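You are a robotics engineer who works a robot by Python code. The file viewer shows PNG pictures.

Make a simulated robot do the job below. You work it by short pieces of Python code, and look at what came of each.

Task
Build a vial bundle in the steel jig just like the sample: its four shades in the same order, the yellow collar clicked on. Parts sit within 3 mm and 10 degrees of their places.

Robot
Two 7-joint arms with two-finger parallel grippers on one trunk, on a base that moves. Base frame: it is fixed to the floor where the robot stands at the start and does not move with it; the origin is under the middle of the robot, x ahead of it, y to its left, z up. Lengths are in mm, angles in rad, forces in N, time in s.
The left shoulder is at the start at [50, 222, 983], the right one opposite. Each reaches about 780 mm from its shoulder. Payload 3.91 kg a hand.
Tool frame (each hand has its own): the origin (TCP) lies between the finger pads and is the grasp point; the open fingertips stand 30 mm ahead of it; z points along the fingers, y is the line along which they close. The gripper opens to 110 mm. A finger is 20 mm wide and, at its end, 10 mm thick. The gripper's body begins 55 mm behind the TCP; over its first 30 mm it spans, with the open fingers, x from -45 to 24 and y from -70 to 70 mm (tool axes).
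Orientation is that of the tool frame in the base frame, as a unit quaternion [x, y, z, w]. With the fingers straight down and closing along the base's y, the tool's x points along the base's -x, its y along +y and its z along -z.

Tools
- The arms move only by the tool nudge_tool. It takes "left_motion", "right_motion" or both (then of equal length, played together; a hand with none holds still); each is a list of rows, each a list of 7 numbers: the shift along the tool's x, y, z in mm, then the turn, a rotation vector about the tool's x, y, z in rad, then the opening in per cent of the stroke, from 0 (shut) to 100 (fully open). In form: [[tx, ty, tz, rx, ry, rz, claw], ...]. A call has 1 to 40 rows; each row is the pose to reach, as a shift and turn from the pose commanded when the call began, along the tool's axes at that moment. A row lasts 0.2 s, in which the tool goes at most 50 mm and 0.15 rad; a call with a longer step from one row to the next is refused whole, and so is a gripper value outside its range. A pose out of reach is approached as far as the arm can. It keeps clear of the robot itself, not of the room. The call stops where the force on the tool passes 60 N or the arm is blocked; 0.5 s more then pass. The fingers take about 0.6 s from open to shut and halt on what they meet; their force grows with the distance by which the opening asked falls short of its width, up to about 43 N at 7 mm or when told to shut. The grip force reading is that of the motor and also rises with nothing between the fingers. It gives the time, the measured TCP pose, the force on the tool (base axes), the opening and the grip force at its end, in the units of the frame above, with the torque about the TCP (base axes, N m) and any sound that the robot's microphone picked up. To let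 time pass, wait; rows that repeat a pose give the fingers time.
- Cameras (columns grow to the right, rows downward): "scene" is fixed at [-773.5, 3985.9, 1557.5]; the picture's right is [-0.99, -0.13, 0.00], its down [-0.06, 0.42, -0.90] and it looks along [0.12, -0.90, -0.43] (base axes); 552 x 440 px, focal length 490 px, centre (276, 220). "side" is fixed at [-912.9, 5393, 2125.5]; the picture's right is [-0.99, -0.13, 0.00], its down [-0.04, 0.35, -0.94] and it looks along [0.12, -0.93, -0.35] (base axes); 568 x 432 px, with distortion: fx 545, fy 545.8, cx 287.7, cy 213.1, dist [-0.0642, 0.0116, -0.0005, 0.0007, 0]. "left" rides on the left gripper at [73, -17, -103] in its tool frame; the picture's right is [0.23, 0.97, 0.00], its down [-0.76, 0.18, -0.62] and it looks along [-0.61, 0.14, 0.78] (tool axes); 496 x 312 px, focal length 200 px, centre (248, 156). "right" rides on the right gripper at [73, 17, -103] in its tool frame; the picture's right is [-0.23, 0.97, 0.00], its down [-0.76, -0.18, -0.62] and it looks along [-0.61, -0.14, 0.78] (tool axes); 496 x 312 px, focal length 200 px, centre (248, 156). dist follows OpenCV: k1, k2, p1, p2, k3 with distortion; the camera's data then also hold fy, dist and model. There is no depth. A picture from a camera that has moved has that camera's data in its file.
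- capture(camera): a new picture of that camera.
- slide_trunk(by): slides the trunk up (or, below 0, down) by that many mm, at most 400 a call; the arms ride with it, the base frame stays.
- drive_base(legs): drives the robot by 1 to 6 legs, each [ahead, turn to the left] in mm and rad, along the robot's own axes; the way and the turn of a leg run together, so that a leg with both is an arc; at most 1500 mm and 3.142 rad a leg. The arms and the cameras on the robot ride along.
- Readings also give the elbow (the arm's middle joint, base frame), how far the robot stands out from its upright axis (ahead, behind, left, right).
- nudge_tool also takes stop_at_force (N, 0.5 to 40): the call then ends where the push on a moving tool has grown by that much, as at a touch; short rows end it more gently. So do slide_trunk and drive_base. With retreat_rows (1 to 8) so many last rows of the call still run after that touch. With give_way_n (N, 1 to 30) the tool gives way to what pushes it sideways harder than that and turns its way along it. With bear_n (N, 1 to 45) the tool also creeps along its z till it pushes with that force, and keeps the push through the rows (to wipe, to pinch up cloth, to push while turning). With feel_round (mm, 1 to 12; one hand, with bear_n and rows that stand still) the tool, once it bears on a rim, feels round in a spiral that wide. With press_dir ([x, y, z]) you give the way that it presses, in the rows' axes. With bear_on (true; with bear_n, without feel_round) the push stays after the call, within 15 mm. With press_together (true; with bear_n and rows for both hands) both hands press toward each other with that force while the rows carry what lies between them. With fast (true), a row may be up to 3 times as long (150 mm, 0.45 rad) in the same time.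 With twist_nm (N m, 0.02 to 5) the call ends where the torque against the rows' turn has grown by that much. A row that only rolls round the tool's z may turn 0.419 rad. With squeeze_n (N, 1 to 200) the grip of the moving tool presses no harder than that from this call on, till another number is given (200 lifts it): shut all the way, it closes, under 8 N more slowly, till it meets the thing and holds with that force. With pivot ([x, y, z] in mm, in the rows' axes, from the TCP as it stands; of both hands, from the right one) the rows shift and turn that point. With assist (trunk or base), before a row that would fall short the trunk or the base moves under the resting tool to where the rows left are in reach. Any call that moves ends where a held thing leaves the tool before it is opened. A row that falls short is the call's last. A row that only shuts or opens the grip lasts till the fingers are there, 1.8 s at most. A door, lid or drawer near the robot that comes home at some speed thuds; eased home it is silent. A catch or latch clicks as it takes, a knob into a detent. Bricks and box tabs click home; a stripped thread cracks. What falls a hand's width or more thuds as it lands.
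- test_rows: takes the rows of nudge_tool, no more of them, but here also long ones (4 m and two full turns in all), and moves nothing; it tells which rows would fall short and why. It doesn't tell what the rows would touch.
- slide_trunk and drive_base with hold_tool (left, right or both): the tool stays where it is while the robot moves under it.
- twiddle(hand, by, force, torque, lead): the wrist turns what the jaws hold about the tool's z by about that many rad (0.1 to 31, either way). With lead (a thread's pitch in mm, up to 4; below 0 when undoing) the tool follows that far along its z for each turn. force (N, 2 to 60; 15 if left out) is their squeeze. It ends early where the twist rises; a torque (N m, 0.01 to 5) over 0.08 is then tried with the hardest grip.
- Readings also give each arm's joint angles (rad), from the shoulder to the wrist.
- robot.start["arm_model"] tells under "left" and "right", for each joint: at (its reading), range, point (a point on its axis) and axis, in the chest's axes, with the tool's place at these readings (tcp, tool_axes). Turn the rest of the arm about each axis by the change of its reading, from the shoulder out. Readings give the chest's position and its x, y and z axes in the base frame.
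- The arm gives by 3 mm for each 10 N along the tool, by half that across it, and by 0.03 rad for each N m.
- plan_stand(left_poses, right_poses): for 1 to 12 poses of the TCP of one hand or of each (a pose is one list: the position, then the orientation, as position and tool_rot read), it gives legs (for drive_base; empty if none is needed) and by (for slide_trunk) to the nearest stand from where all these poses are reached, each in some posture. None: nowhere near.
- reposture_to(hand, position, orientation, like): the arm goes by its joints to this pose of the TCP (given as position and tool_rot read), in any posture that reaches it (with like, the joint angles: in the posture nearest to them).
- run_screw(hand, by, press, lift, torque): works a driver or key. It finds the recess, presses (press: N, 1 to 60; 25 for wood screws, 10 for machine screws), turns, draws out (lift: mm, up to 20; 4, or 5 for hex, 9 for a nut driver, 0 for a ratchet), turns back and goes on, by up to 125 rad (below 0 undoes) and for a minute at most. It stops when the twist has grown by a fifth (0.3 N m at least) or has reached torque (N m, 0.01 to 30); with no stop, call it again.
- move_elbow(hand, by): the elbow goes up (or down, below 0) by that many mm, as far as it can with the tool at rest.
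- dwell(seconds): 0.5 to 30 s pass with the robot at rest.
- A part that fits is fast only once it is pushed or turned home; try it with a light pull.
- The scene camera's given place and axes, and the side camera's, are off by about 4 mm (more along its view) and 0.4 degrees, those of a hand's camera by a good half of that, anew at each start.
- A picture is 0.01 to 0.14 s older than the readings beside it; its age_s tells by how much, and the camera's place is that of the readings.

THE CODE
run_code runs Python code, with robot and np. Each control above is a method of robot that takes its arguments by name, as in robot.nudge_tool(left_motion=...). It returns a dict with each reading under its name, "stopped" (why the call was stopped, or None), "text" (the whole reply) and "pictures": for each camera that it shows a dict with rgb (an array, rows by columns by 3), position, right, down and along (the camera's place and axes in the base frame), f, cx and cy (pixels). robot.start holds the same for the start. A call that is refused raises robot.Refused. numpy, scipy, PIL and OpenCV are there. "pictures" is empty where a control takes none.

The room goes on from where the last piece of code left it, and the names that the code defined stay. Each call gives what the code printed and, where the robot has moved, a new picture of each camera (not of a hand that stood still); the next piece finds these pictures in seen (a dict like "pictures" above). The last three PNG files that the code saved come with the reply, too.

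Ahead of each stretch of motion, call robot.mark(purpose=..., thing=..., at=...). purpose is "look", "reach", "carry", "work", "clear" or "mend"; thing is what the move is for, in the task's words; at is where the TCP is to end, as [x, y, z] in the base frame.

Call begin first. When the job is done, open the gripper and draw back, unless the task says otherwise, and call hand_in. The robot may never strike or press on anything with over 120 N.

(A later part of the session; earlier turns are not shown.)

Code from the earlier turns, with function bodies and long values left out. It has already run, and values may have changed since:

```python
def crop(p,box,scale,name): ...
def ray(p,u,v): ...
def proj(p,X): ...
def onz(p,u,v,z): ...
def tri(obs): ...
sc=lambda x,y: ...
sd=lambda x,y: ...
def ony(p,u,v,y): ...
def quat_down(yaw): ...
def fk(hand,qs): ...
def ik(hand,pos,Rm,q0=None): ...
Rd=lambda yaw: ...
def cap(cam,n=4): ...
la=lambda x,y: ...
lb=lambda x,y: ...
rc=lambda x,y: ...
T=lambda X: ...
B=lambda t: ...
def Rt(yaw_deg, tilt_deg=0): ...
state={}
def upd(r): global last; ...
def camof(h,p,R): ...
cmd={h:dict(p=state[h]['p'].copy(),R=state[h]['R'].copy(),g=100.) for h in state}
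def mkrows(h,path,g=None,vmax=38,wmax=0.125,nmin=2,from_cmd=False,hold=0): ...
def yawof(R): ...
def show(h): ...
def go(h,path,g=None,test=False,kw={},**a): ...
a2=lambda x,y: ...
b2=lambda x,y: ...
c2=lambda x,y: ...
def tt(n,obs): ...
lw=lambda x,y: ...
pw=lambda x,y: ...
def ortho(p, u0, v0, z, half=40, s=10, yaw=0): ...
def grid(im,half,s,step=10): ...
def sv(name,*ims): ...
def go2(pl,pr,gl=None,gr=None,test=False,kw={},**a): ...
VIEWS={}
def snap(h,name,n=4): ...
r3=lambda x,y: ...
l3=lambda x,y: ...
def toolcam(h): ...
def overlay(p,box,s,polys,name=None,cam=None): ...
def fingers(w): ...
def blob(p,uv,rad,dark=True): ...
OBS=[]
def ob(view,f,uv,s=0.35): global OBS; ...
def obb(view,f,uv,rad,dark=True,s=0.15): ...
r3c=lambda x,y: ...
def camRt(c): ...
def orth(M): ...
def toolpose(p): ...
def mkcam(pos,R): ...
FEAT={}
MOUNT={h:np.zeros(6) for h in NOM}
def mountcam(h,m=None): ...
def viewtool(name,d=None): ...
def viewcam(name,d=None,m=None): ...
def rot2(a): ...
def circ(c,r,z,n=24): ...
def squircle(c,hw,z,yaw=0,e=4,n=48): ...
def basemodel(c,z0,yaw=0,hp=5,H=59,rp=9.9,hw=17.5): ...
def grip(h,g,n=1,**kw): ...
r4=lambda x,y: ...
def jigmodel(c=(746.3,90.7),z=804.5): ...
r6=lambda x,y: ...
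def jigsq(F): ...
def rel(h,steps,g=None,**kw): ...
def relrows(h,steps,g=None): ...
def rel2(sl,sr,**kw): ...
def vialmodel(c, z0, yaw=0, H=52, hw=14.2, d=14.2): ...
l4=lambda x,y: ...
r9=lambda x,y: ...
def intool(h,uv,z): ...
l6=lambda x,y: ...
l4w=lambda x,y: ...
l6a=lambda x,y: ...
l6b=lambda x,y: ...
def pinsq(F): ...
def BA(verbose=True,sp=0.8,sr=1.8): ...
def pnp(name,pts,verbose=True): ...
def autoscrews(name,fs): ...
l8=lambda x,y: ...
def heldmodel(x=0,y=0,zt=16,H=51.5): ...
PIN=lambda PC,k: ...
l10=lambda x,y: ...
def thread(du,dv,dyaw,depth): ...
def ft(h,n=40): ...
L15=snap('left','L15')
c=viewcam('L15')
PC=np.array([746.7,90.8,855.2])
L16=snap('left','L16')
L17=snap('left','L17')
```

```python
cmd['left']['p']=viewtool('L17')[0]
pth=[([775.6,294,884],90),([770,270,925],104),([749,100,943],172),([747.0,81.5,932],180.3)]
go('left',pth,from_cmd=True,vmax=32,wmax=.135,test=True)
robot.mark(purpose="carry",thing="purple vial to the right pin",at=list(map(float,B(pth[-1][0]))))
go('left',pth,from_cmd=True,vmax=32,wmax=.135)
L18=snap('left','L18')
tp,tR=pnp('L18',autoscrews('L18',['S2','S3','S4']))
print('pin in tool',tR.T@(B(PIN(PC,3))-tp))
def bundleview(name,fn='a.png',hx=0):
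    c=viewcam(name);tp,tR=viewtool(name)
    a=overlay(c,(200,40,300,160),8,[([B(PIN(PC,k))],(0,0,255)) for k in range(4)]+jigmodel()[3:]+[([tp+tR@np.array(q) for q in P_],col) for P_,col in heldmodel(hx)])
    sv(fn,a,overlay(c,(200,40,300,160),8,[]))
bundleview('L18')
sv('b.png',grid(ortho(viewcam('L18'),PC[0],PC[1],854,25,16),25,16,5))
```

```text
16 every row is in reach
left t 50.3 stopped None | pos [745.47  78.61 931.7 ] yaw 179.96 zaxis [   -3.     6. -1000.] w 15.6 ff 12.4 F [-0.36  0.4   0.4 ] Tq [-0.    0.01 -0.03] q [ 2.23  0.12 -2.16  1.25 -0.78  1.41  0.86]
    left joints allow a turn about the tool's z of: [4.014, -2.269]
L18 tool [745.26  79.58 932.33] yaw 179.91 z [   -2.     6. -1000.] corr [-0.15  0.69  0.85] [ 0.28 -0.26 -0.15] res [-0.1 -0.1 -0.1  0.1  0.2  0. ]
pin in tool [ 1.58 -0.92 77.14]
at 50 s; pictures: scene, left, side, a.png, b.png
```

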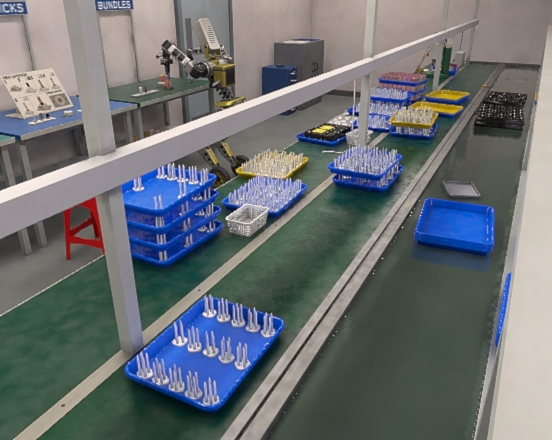

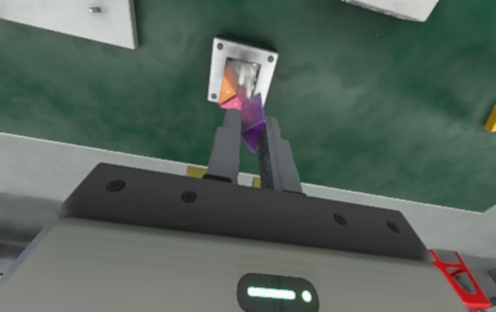

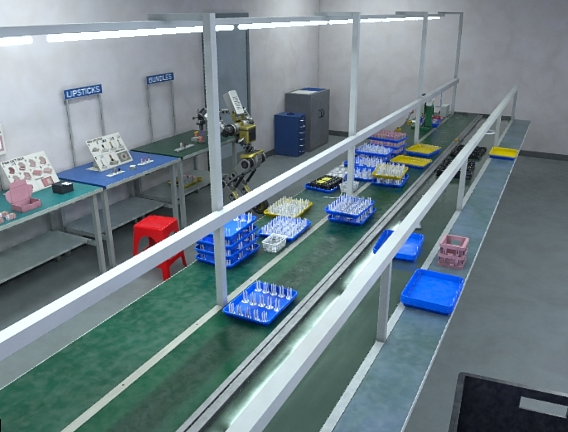

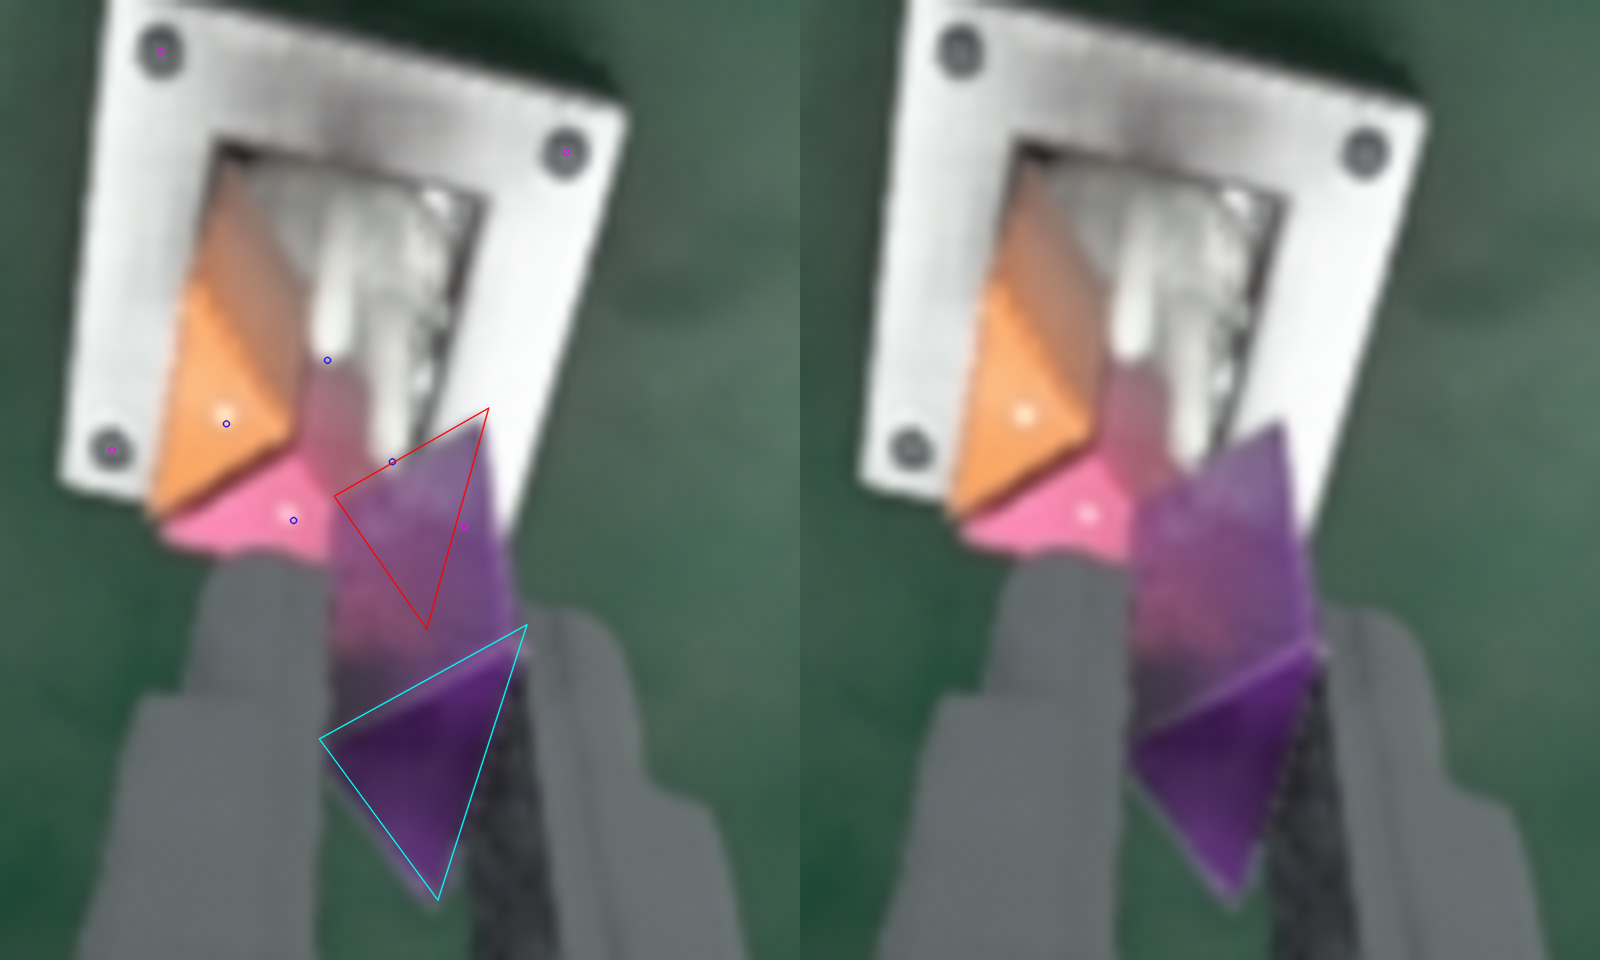

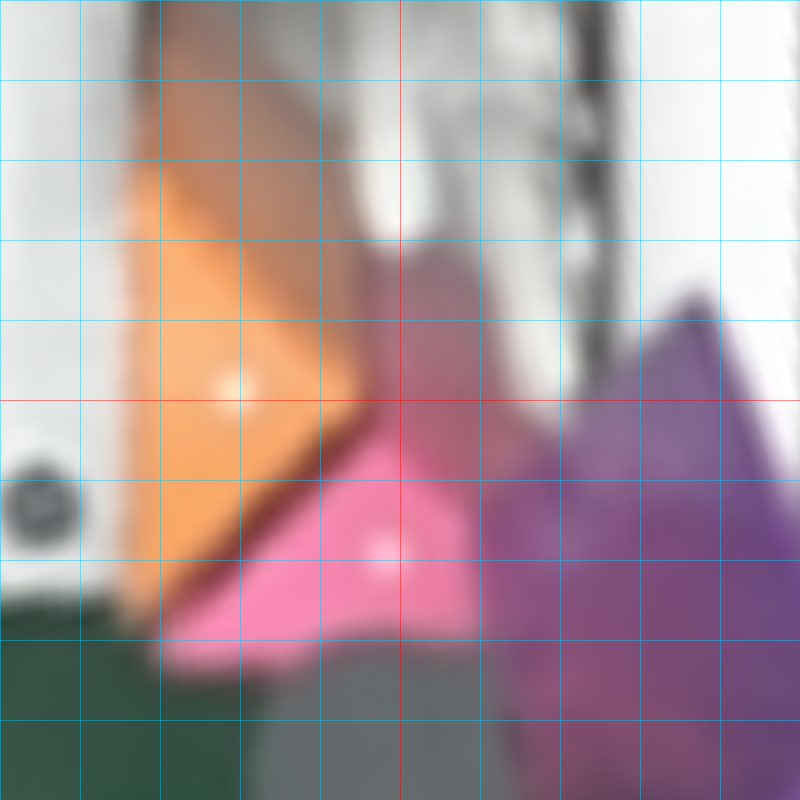

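```python
l15=lambda x,y:(195+x/8,30+y/8); l18=lambda x,y:(200+x/8,40+y/8)
print(obb('L15','dO',l15(322,798),2.2,False,.2),obb('L15','dP',l15(446,738),2.2,False,.2),obb('L18','dO',l18(225,414),2.2,False,.2),obb('L18','dP',l18(287,513),2.2,False,.2))
ob('L15','tR',l15(376,636),.4);ob('L18','tR',l18(391,472),.5)
l9=lambda x,y:(200+x/9,70+y/9)
print(obb('L9','D1',l9(295,42),5.5))
for f,a in zip(['pk1','pk2','pk3'],[(588,440),(497,742),(362,567)]): ob('L9',f,l9(*a),.5)
OBS=[o for o in OBS if o[0] not in('L11','L12','L13','L14','L7')]
BA(0);print(MOUNT)
for f in('dO','dP','tR','S1','S2','S3','S4','D1','jA','pk1'):print(f,FEAT[f])
for v in ('L15','L18'):
    tp,tR=viewtool(v);print(v,T(tp),yawof(tR))
c=viewcam('L18')
print('back tip',T(onz(c,*l18(328,364),FEAT['dO'][2]+1)),'right tip',T(onz(c,*l18(391,472),FEAT['dO'][2]+1)))
zt=FEAT['dO'][2]-.3
sv('a.png',grid(ortho(viewcam('L18'),PC[0],PC[1],zt,22,16),22,16,5),grid(ortho(viewcam('L15'),PC[0],PC[1],zt,22,16),22,16,5))
mc=mkcam(*mountcam('left'))
sv('b.png',*[overlay(VIEWS[v],(236,84,272,160),12,heldmodel(),None,mc) for v in('L6','L13','L18')])
```

```text
[0.27 0.25] [0.14 0.2 ] [-0.08 -0.03] [0.05 0.11]
[ 0.05 -0.07]
{'left': array([ 0.25, -1.37, -1.22,  1.11,  0.45, -1.52]), 'right': array([-1.55,  2.33, -1.92,  1.84, -1.87,  1.29])}
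dO [746.97 101.21 853.16]
dP [736.61  91.67 853.13]
tR [746.11  81.   856.63]
S1 [719.48  63.34 805.71]
S2 [719.01 117.45 805.72]
S3 [773.15 117.9  805.71]
S4 [773.55  63.92 805.7 ]
D1 [794.94 219.47 791.39]
jA [747.27  79.64 855.31]
pk1 [768.57 226.13 844.65]
L15 [737.8   90.69 888.31] 90.64078231338998
L18 [745.13  79.59 932.05] 179.8998012812775
back tip [755.8   90.69 854.16] right tip [745.04  80.81 854.16]
at 50 s; pictures: a.png, b.png
```

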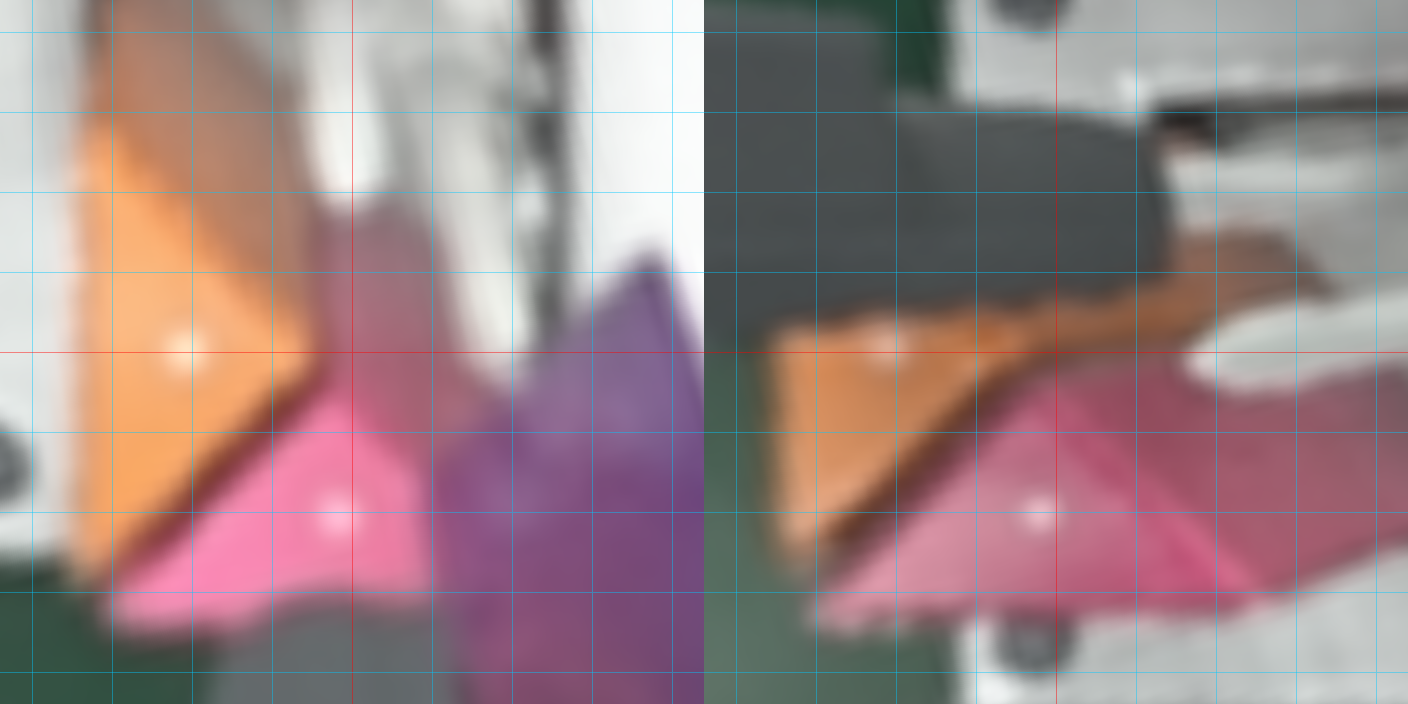

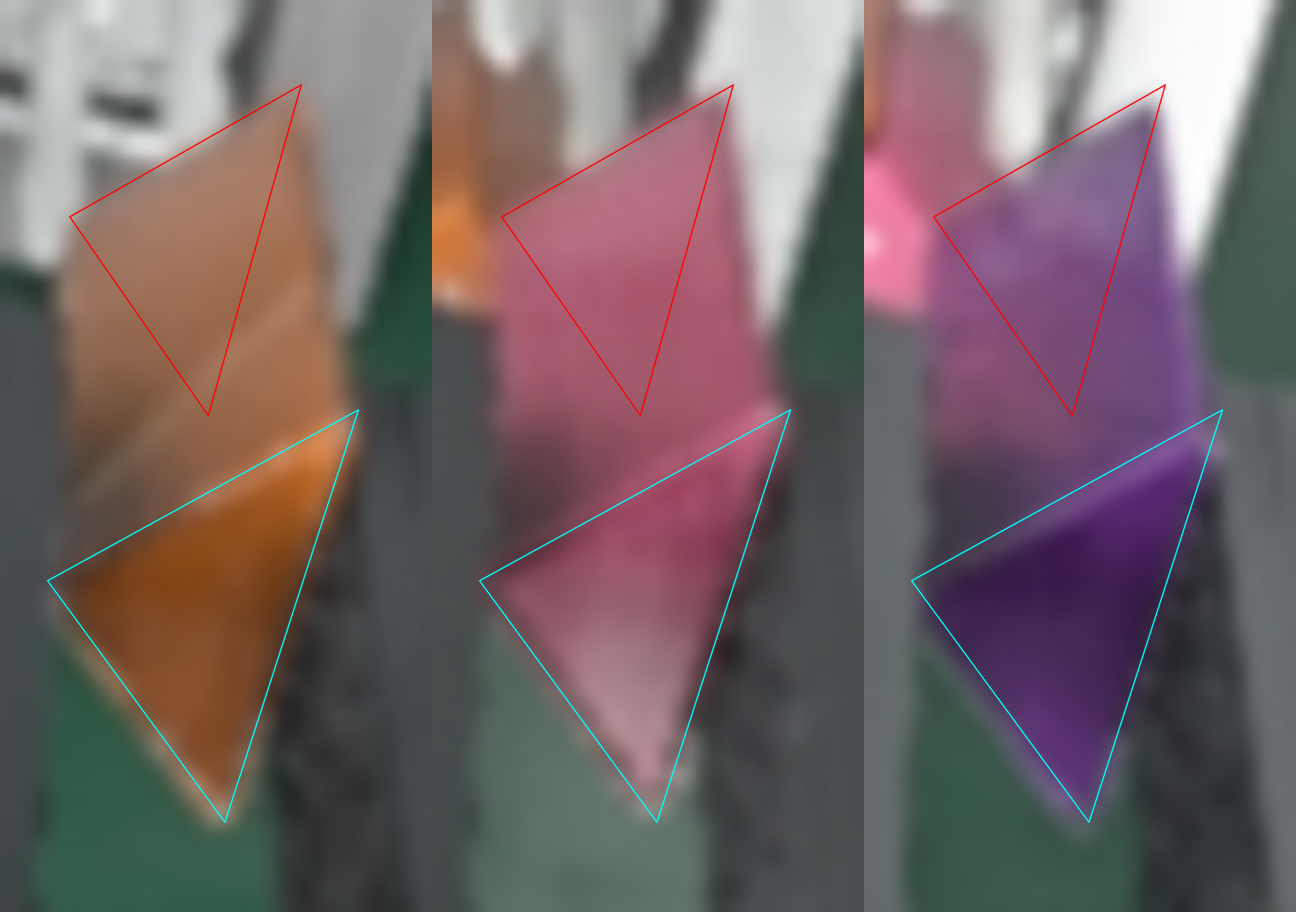

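```python
PC=np.array([746.56,91.26,855.2]);BY=-2.4
PIN=lambda PC,k:np.array([*(PC[:2]+rot2(90*k+BY)@[9.96,0]),853.2])
robot.mark(purpose="carry",thing="purple vial onto its pin",at=list(map(float,B([747,81.3,926]))))
rel('left',[[1.5,1.3,-2.5],[1.85,1.6,-6]])
L19=snap('left','L19')
tp,tR=pnp('L19',autoscrews('L19',['S2','S3','S4']))
print('pin in tool',tR.T@(B(PIN(PC,3))-tp))
bundleview('L19',hx=-.5)
```

```text
left t 51.0 stopped None | pos [749.61  82.14 926.7 ] yaw 179.85 zaxis [   -3.     6. -1000.] w 15.6 ff 11.8 F [-0.33 -0.55 -0.5 ] Tq [ 0.01  0.04 -0.01] q [ 2.22  0.12 -2.17  1.24 -0.79  1.4   0.85]
    left joints allow a turn about the tool's z of: [4.014, -2.269]
L19 tool [748.7   82.05 927.49] yaw 179.82 z [   -3.     5. -1000.] corr [-1.17  0.19  0.42] [-0.03  0.24 -0.66] res [-0.  -0.1 -0.1  0.   0.1  0.1]
pin in tool [-2.32  1.09 74.29]
at 51 s; pictures: scene, left, side, a.png
```

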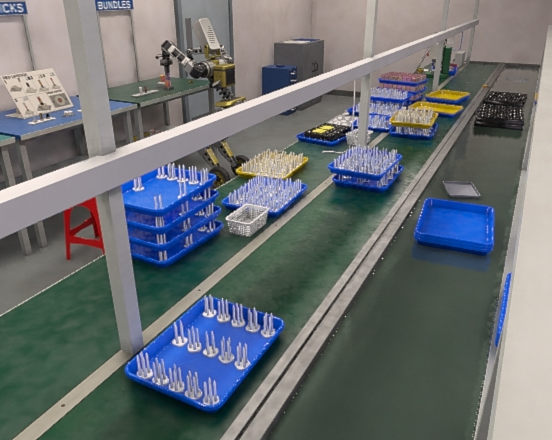

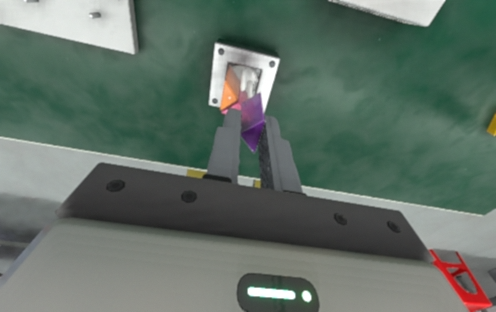

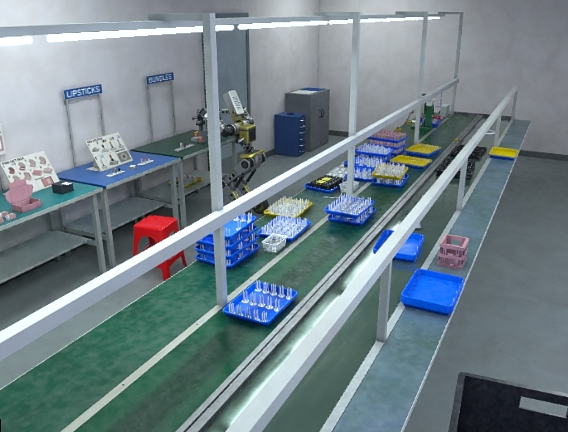

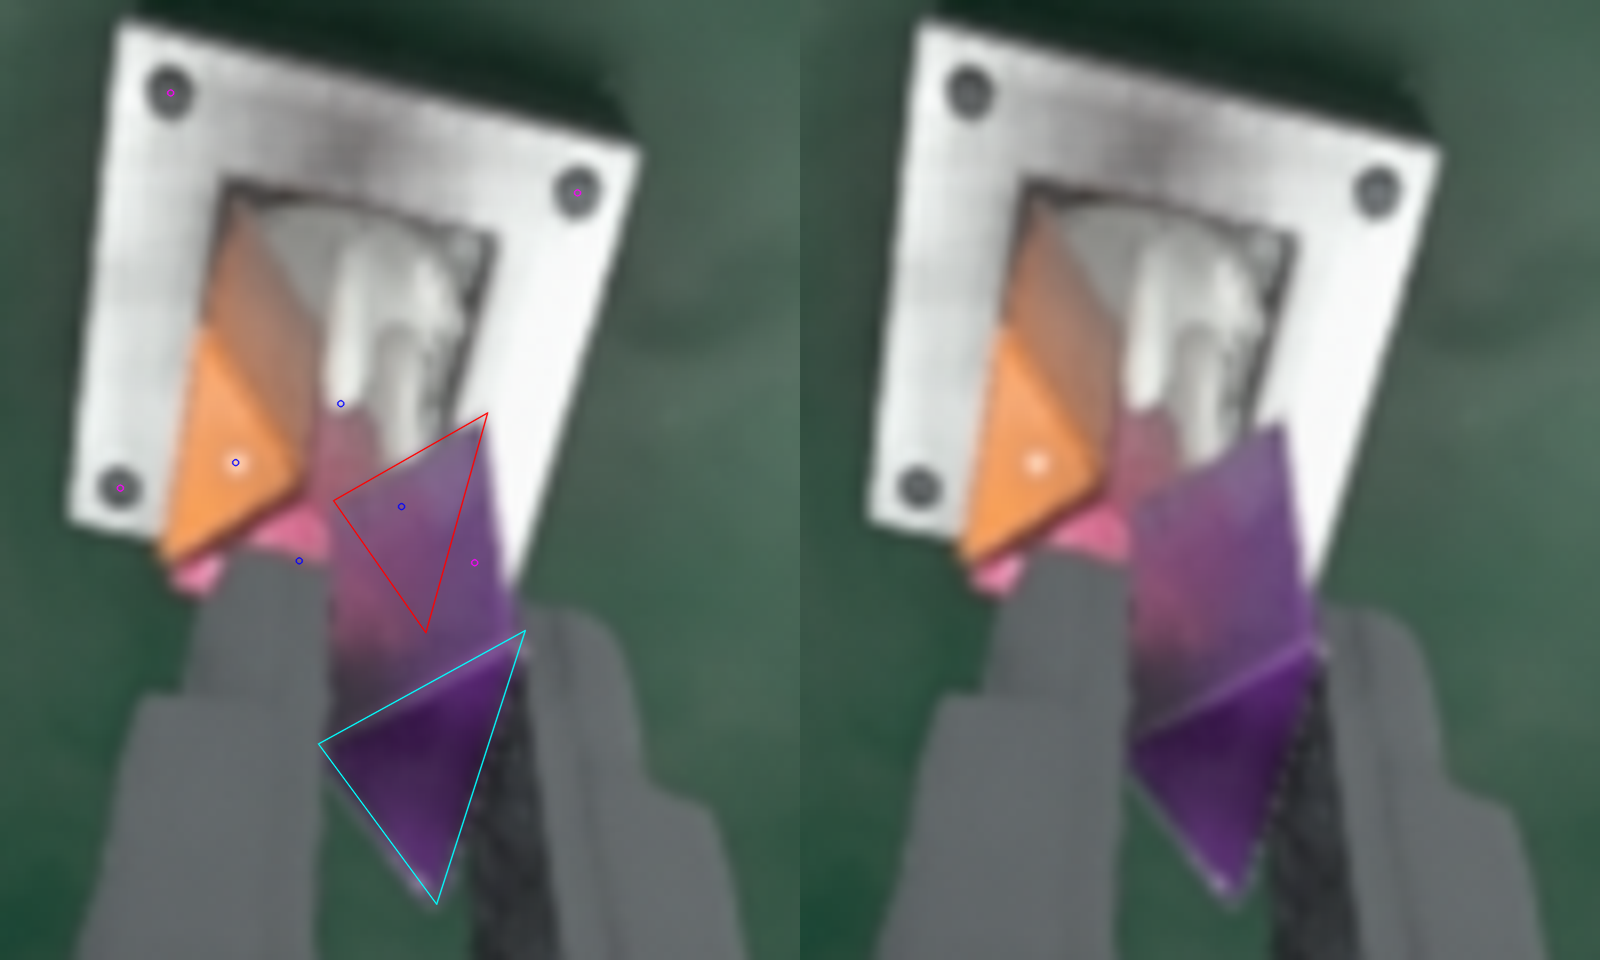

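```python
rel('left',[[-1.5,-.65,-1.5]])
L20=snap('left','L20')
tp,tR=pnp('L20',autoscrews('L20',['S2','S3','S4']))
print('pin in tool',tR.T@(B(PIN(PC,3))-tp))
```

```text
left t 51.5 stopped None | pos [747.79  80.73 926.5 ] yaw 179.96 zaxis [   -1.     6. -1000.] w 15.6 ff 12.1 F [ 0.03 -0.09 -0.2 ] Tq [-0.01 -0.    0.  ] q [ 2.22  0.12 -2.17  1.25 -0.79  1.39  0.85]
    left joints allow a turn about the tool's z of: [4.014, -2.269]
L20 tool [746.98  80.89 926.53] yaw 179.82 z [   -2.     6. -1000.] corr [-0.72  0.66 -0.45] [-0.01  0.04 -1.04] res [ 0.  -0.1 -0.  -0.  -0.   0.1]
pin in tool [-0.66  0.06 73.34]
at 52 s; pictures: scene, side
```

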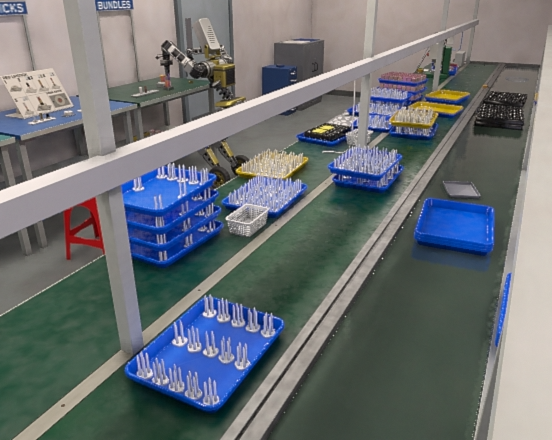

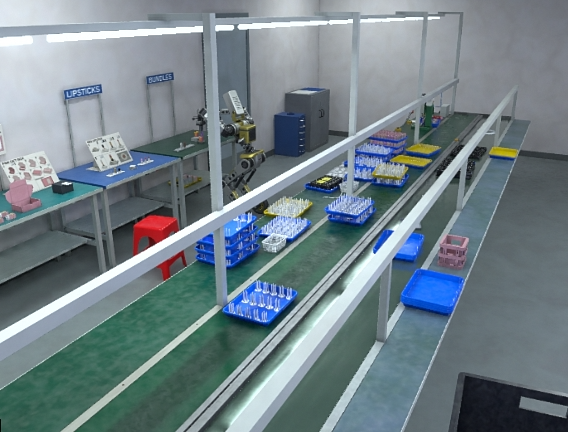

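```python
robot.mark(purpose="carry",thing="purple vial onto its pin",at=list(map(float,B([747,81.1,889]))))
st=[[0,.15,-z] for z in (1.2,2.6,4,5.5,7,8.5,10.5,13.5,17,21,25.5,30,34,37.3)]
rel('left',st,stop_at_force=3.5)
L21=snap('left','L21')
tp,tR=pnp('L21',autoscrews('L21',['S2','S3','S4']))
print('pin in tool',tR.T@(B(PIN(PC,3))-tp))
bundleview('L21',hx=-.5)
```

```text
left t 54.7 stopped None | pos [745.53  81.08 887.8 ] yaw 179.85 zaxis [   -1.     6. -1000.] w 15.6 ff 12.0 F [-0.29  0.21 -0.2 ] Tq [ 0.01 -0.01 -0.03] q [ 2.18  0.12 -2.21  1.31 -0.81  1.29  0.88]
    left joints allow a turn about the tool's z of: [4.014, -2.269]
L21 tool [746.42  81.09 887.66] yaw 179.76 z [   -1.     5. -1000.] corr [0.45 0.12 0.2 ] [-0.5  -0.27 -1.19] res [ 0.  -0.1 -0.1 -0.1  0.   0.2]
pin in tool [-0.23 -0.03 34.46]
at 55 s; pictures: scene, left, side, a.png
```

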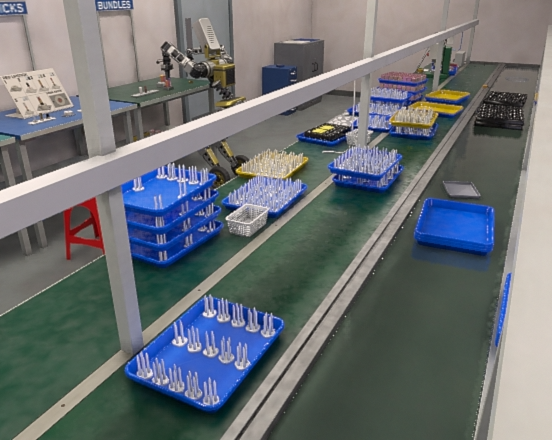

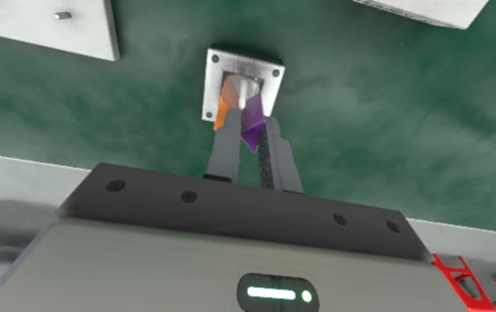

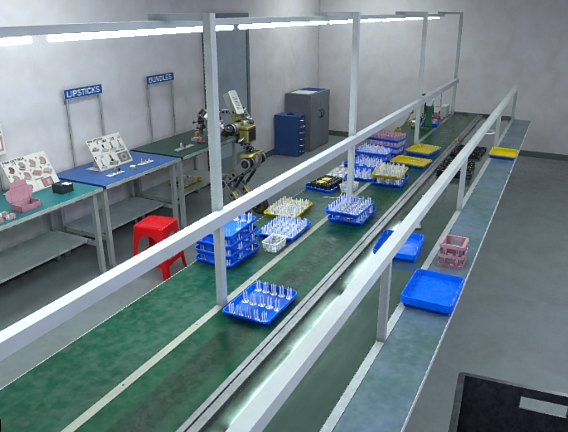

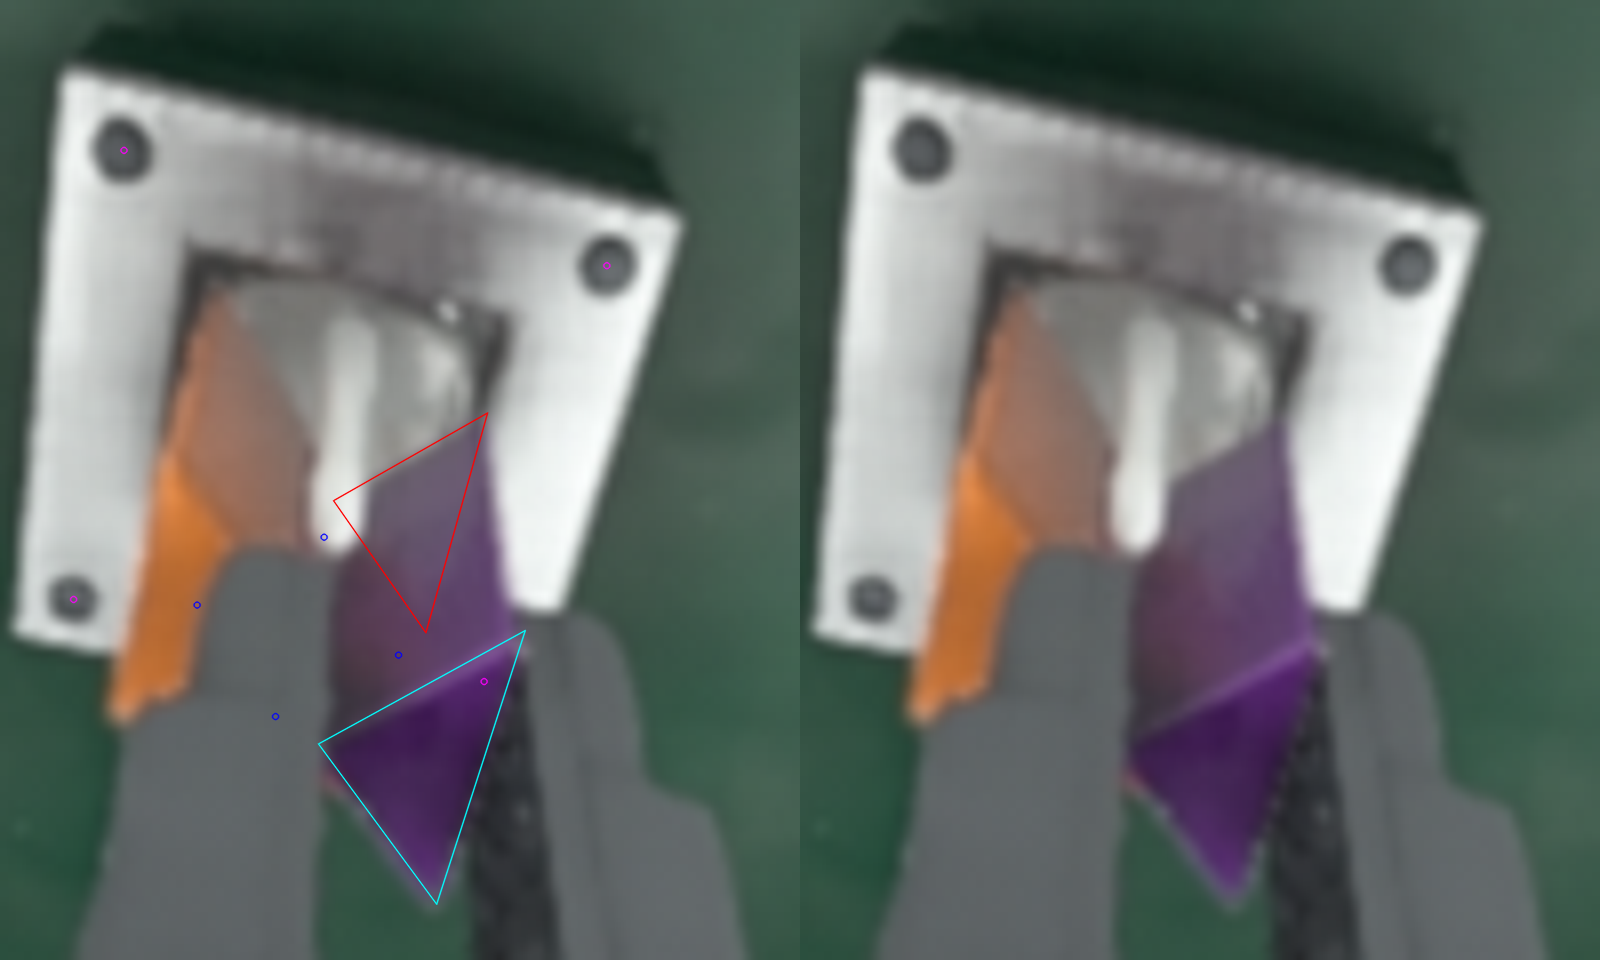

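```python
robot.mark(purpose="clear",thing="purple vial",at=list(map(float,state['left']['p'])))
rel('left',[[0,0,0,0,22]]*2)
L22=snap('left','L22')
tp,tR=pnp('L22',autoscrews('L22',['S2','S3','S4']))
c=viewcam('L22')
crop(L22,(195,30,315,170),8,'a.png')
sv('b.png',grid(ortho(c,PC[0],PC[1],853,25,16),25,16,5),ortho(c,PC[0],PC[1],853,25,16))
```

```text
left t 55.5 stopped None | pos [745.53  81.08 887.8 ] yaw -179.70 zaxis [   -3.     6. -1000.] w 24.8 ff 0.0 F [ 0.58 -0.43 -0.4 ] Tq [-0.01 -0.    0.03] q [ 2.18  0.12 -2.21  1.31 -0.81  1.29  0.89]
    left joints allow a turn about the tool's z of: [4.014, -2.269]
L22 tool [746.48  81.19 887.81] yaw -179.72 z [   -2.     5. -1000.] corr [0.34 0.2  0.57] [-0.45 -0.32 -0.75] res [ 0.1 -0.1 -0.1 -0.1  0.1  0.2]
at 56 s; pictures: scene, left, side, a.png, b.png
```

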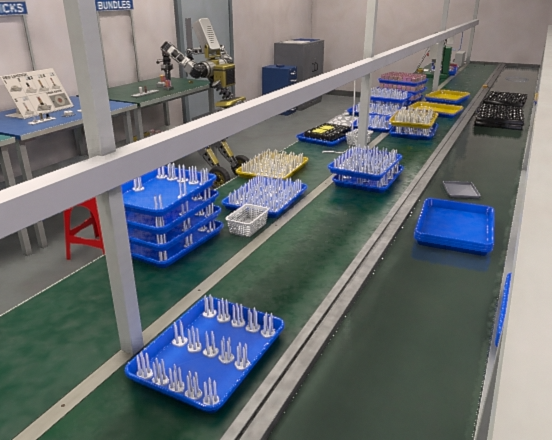

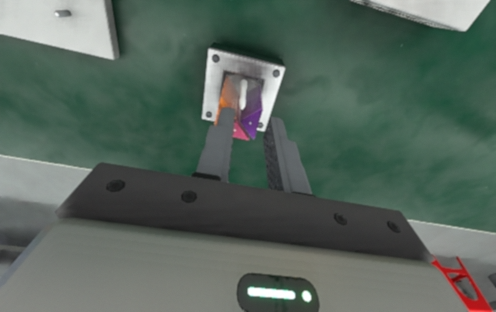

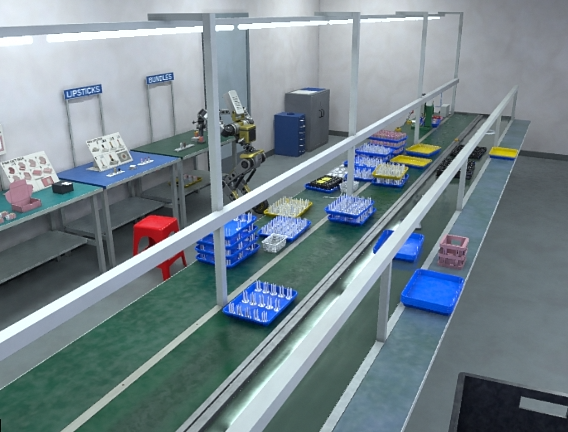

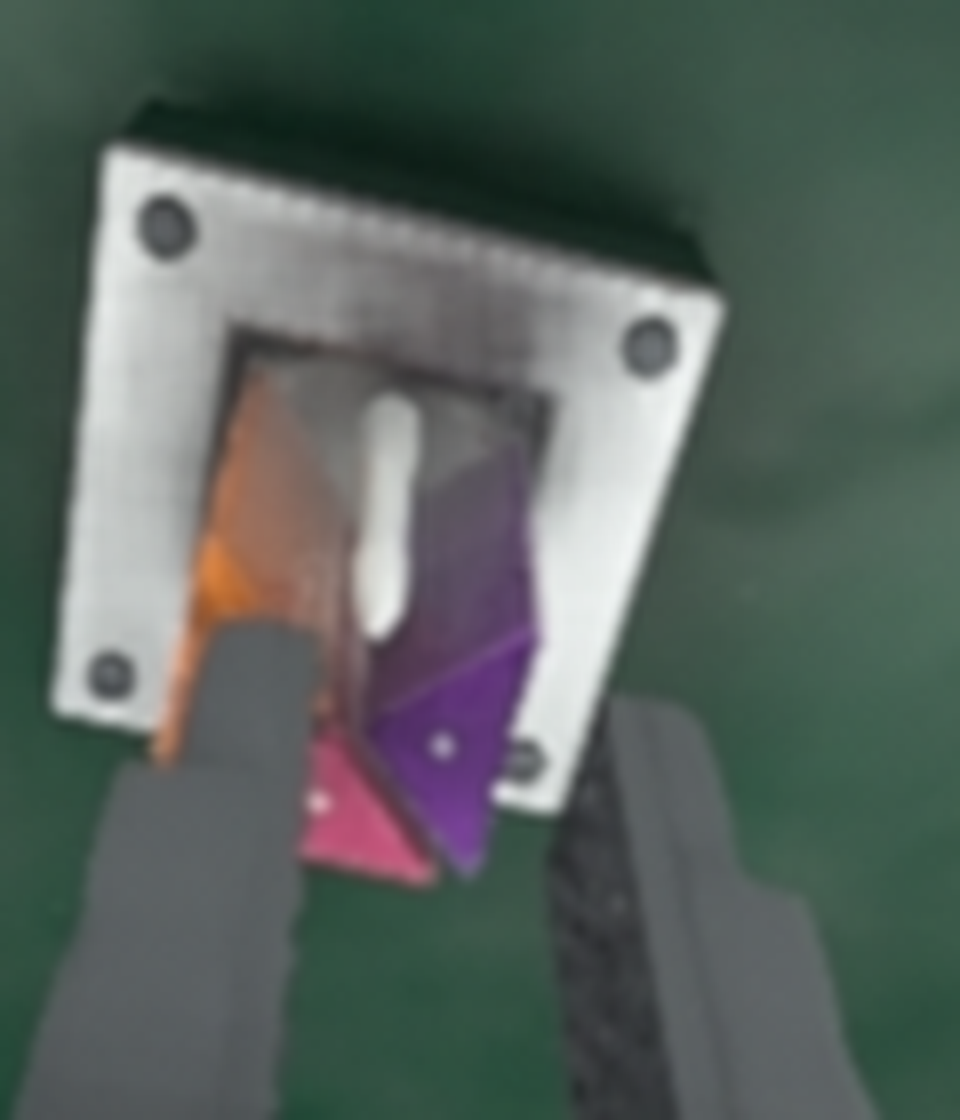

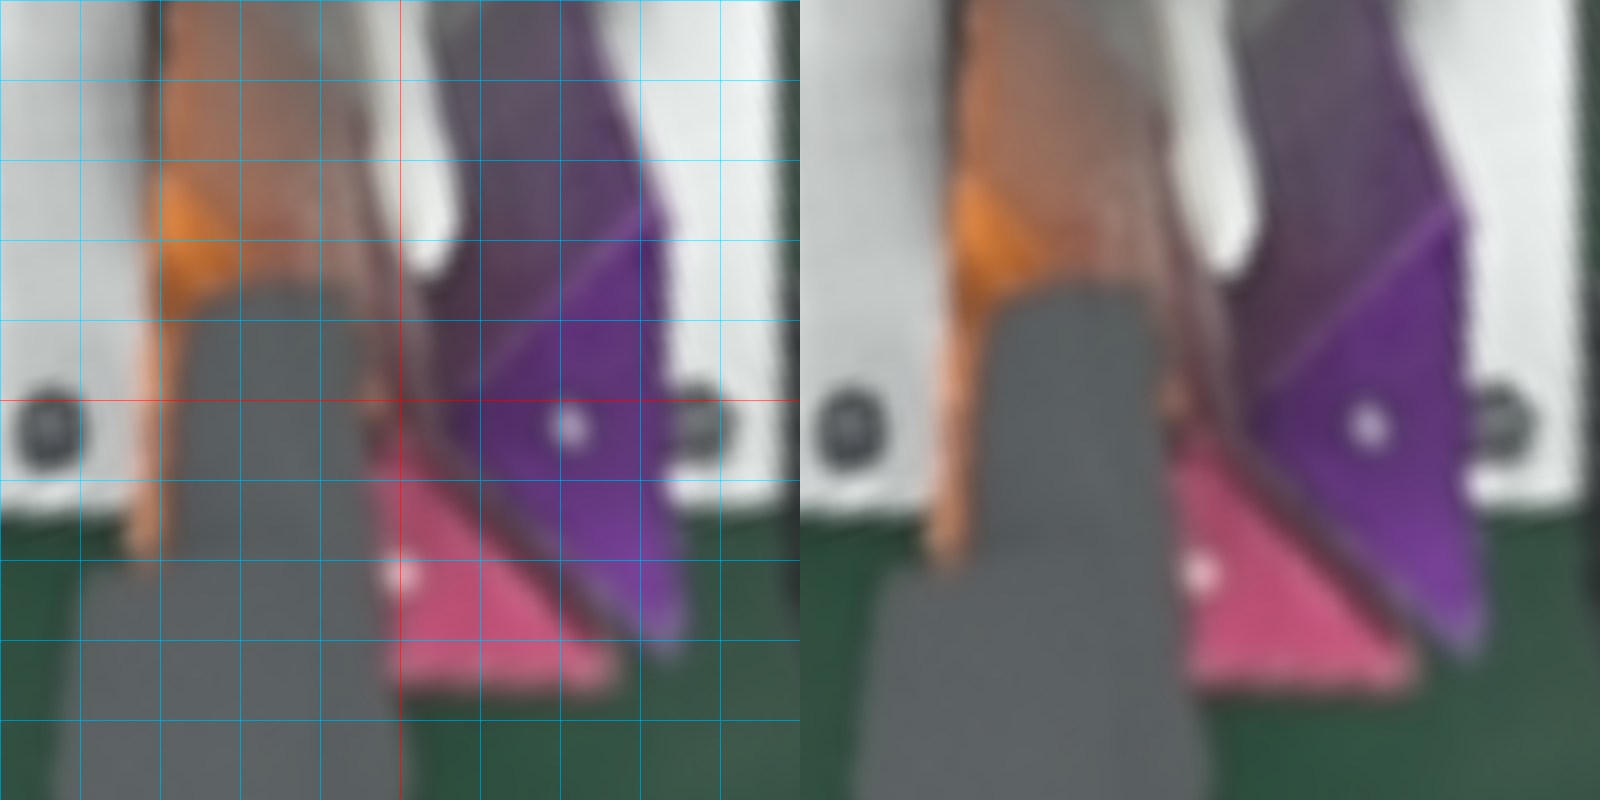

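```python
cmd['left']['p']=viewtool('L22')[0];cmd['left']['R']=state['left']['R'].copy()
robot.mark(purpose="reach",thing="white vial",at=list(map(float,B([774.2,405.5,861]))))
go('left',[([747,86,902],176),([771,385,903],96),([774.2,405.5,884],90),([774.2,405.5,861],90)],g=28,from_cmd=True,wmax=.135)
L23=snap('left','L23')
overlay(L23,(200,70,310,170),9,heldmodel(),'a.png',mkcam(*mountcam('left')));
```

```text
left t 59.5 stopped None | pos [773.05 405.45 859.  ] yaw 89.64 zaxis [    1.    -8. -1000.] w 35.6 ff 0.1 F [-0.61  0.2  -0.4 ] Tq [ 0.   -0.03  0.02] q [ 2.06  0.85 -2.16  1.29 -1.2   1.47 -1.25]
    left joints allow a turn about the tool's z of: [1.745, -4.363]
at 59 s; pictures: scene, left, side, a.png
```

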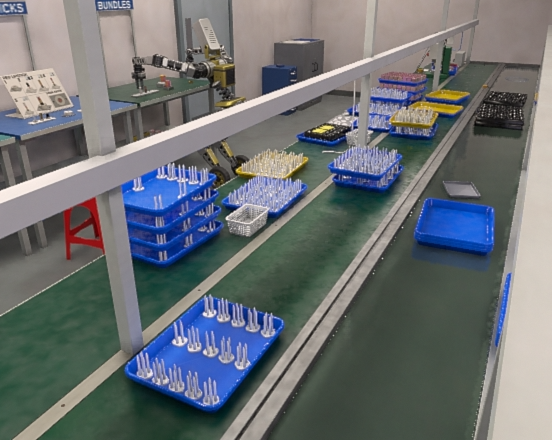

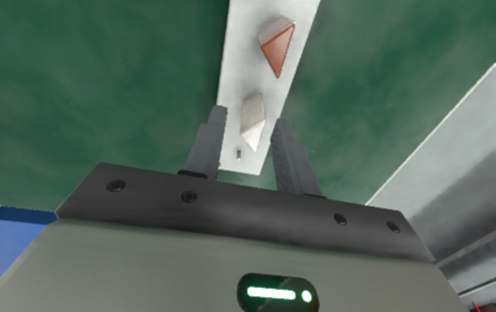

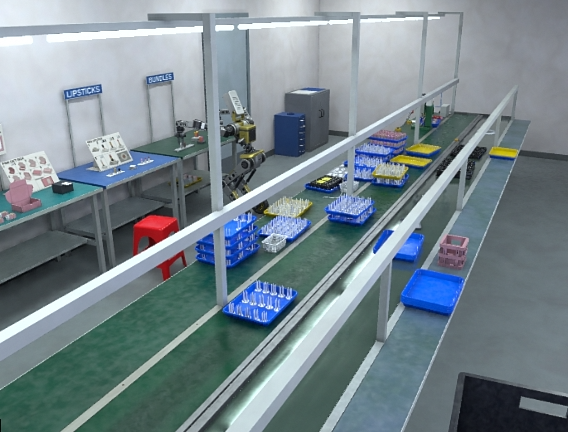

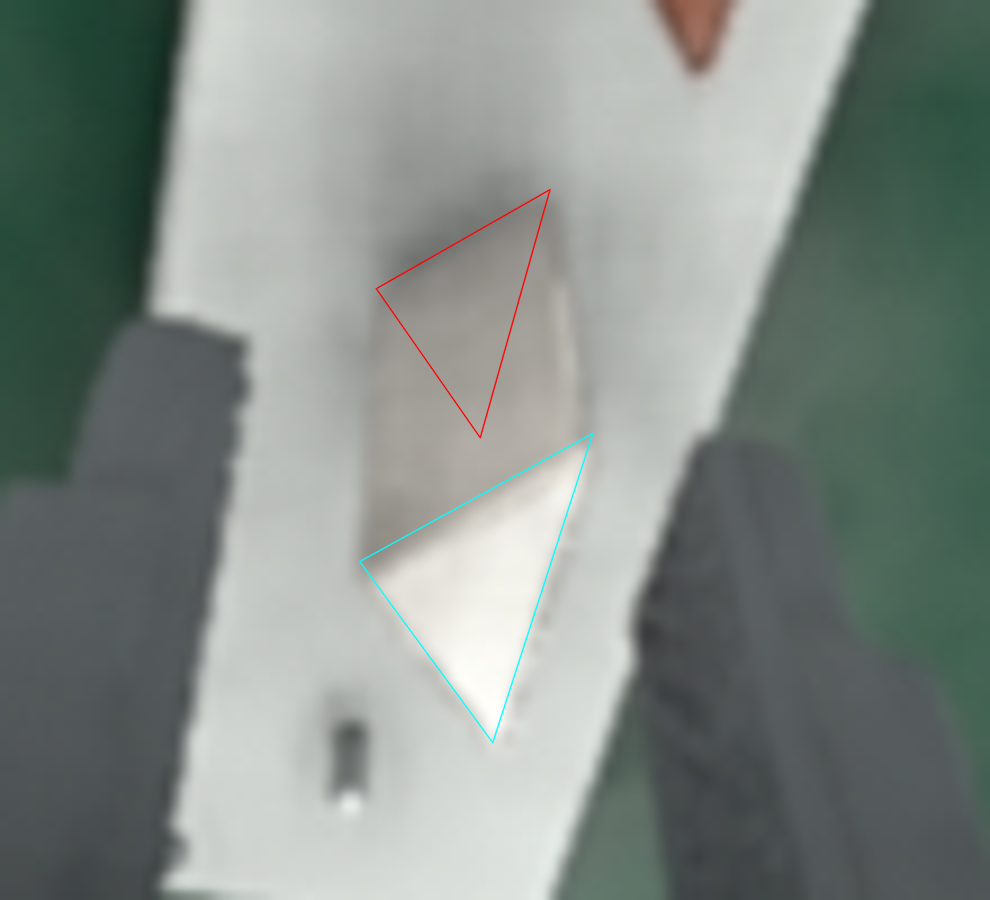

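```python
robot.mark(purpose="reach",thing="white vial",at=list(map(float,state['left']['p'])))
grip('left',0,squeeze_n=15)
assert 13<state['left']['w']<18
pth=[([774.2,405.5,886],90),([773,396,926],102),([757,112,944],258),([755.3,90.3,931],270.5)]
go('left',pth,from_cmd=True,vmax=32,wmax=.14,test=True)
robot.mark(purpose="carry",thing="white vial to the back pin",at=list(map(float,B(pth[-1][0]))))
go('left',pth,from_cmd=True,vmax=32,wmax=.14)
L24=snap('left','L24')
tp,tR=pnp('L24',autoscrews('L24',['S1','S2','S3']))
PC=np.array([745.6,90.6,855.2]);BY=-3.7
print('pin in tool',tR.T@(B(PIN(PC,0))-tp))
bundleview('L24')
sv('b.png',grid(ortho(viewcam('L24'),PC[0],PC[1],853,25,16),25,16,5),ortho(viewcam('L24'),PC[0],PC[1],853,25,16))
```

```text
left t 61.2 stopped None | pos [772.92 405.51 859.  ] yaw 89.64 zaxis [    0.   -10. -1000.] w 15.4 ff 12.2 F [-0.03  0.09 -0.2 ] Tq [-0.03 -0.01 -0.02] q [ 2.06  0.85 -2.16  1.29 -1.2   1.47 -1.25]
    left joints allow a turn about the tool's z of: [1.745, -4.363]
27 left hand would fall short: row 27 (row 27: joint 7 at its end (1 is at the shoulder); short by 2.0 mm and 0.663 rad; another posture of the arm reaches the last pose; with assist the robot looks for a place from which the rows are in reach)
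left t 67.0 stopped None | pos [753.54  91.23 930.6 ] yaw -89.70 zaxis [   -1.    -4. -1000.] w 15.4 ff 12.4 F [ 0.21  0.29 -0.5 ] Tq [-0.02 -0.02  0.05] q [ 2.25  0.11 -2.24  1.23 -0.72  1.38  2.37]
    left joints allow a turn about the tool's z of: [5.585, -0.698]
L24 tool [755.07  91.12 931.33] yaw -89.66 z [    0.    -4. -1000.] corr [-0.17  0.08  0.56] [ 0.18  0.04 -0.33] res [-0.1 -0.  -0.   0.1  0.1 -0. ]
pin in tool [-0.81  0.46 78.14]
at 67 s; pictures: scene, left, side, a.png, b.png
```

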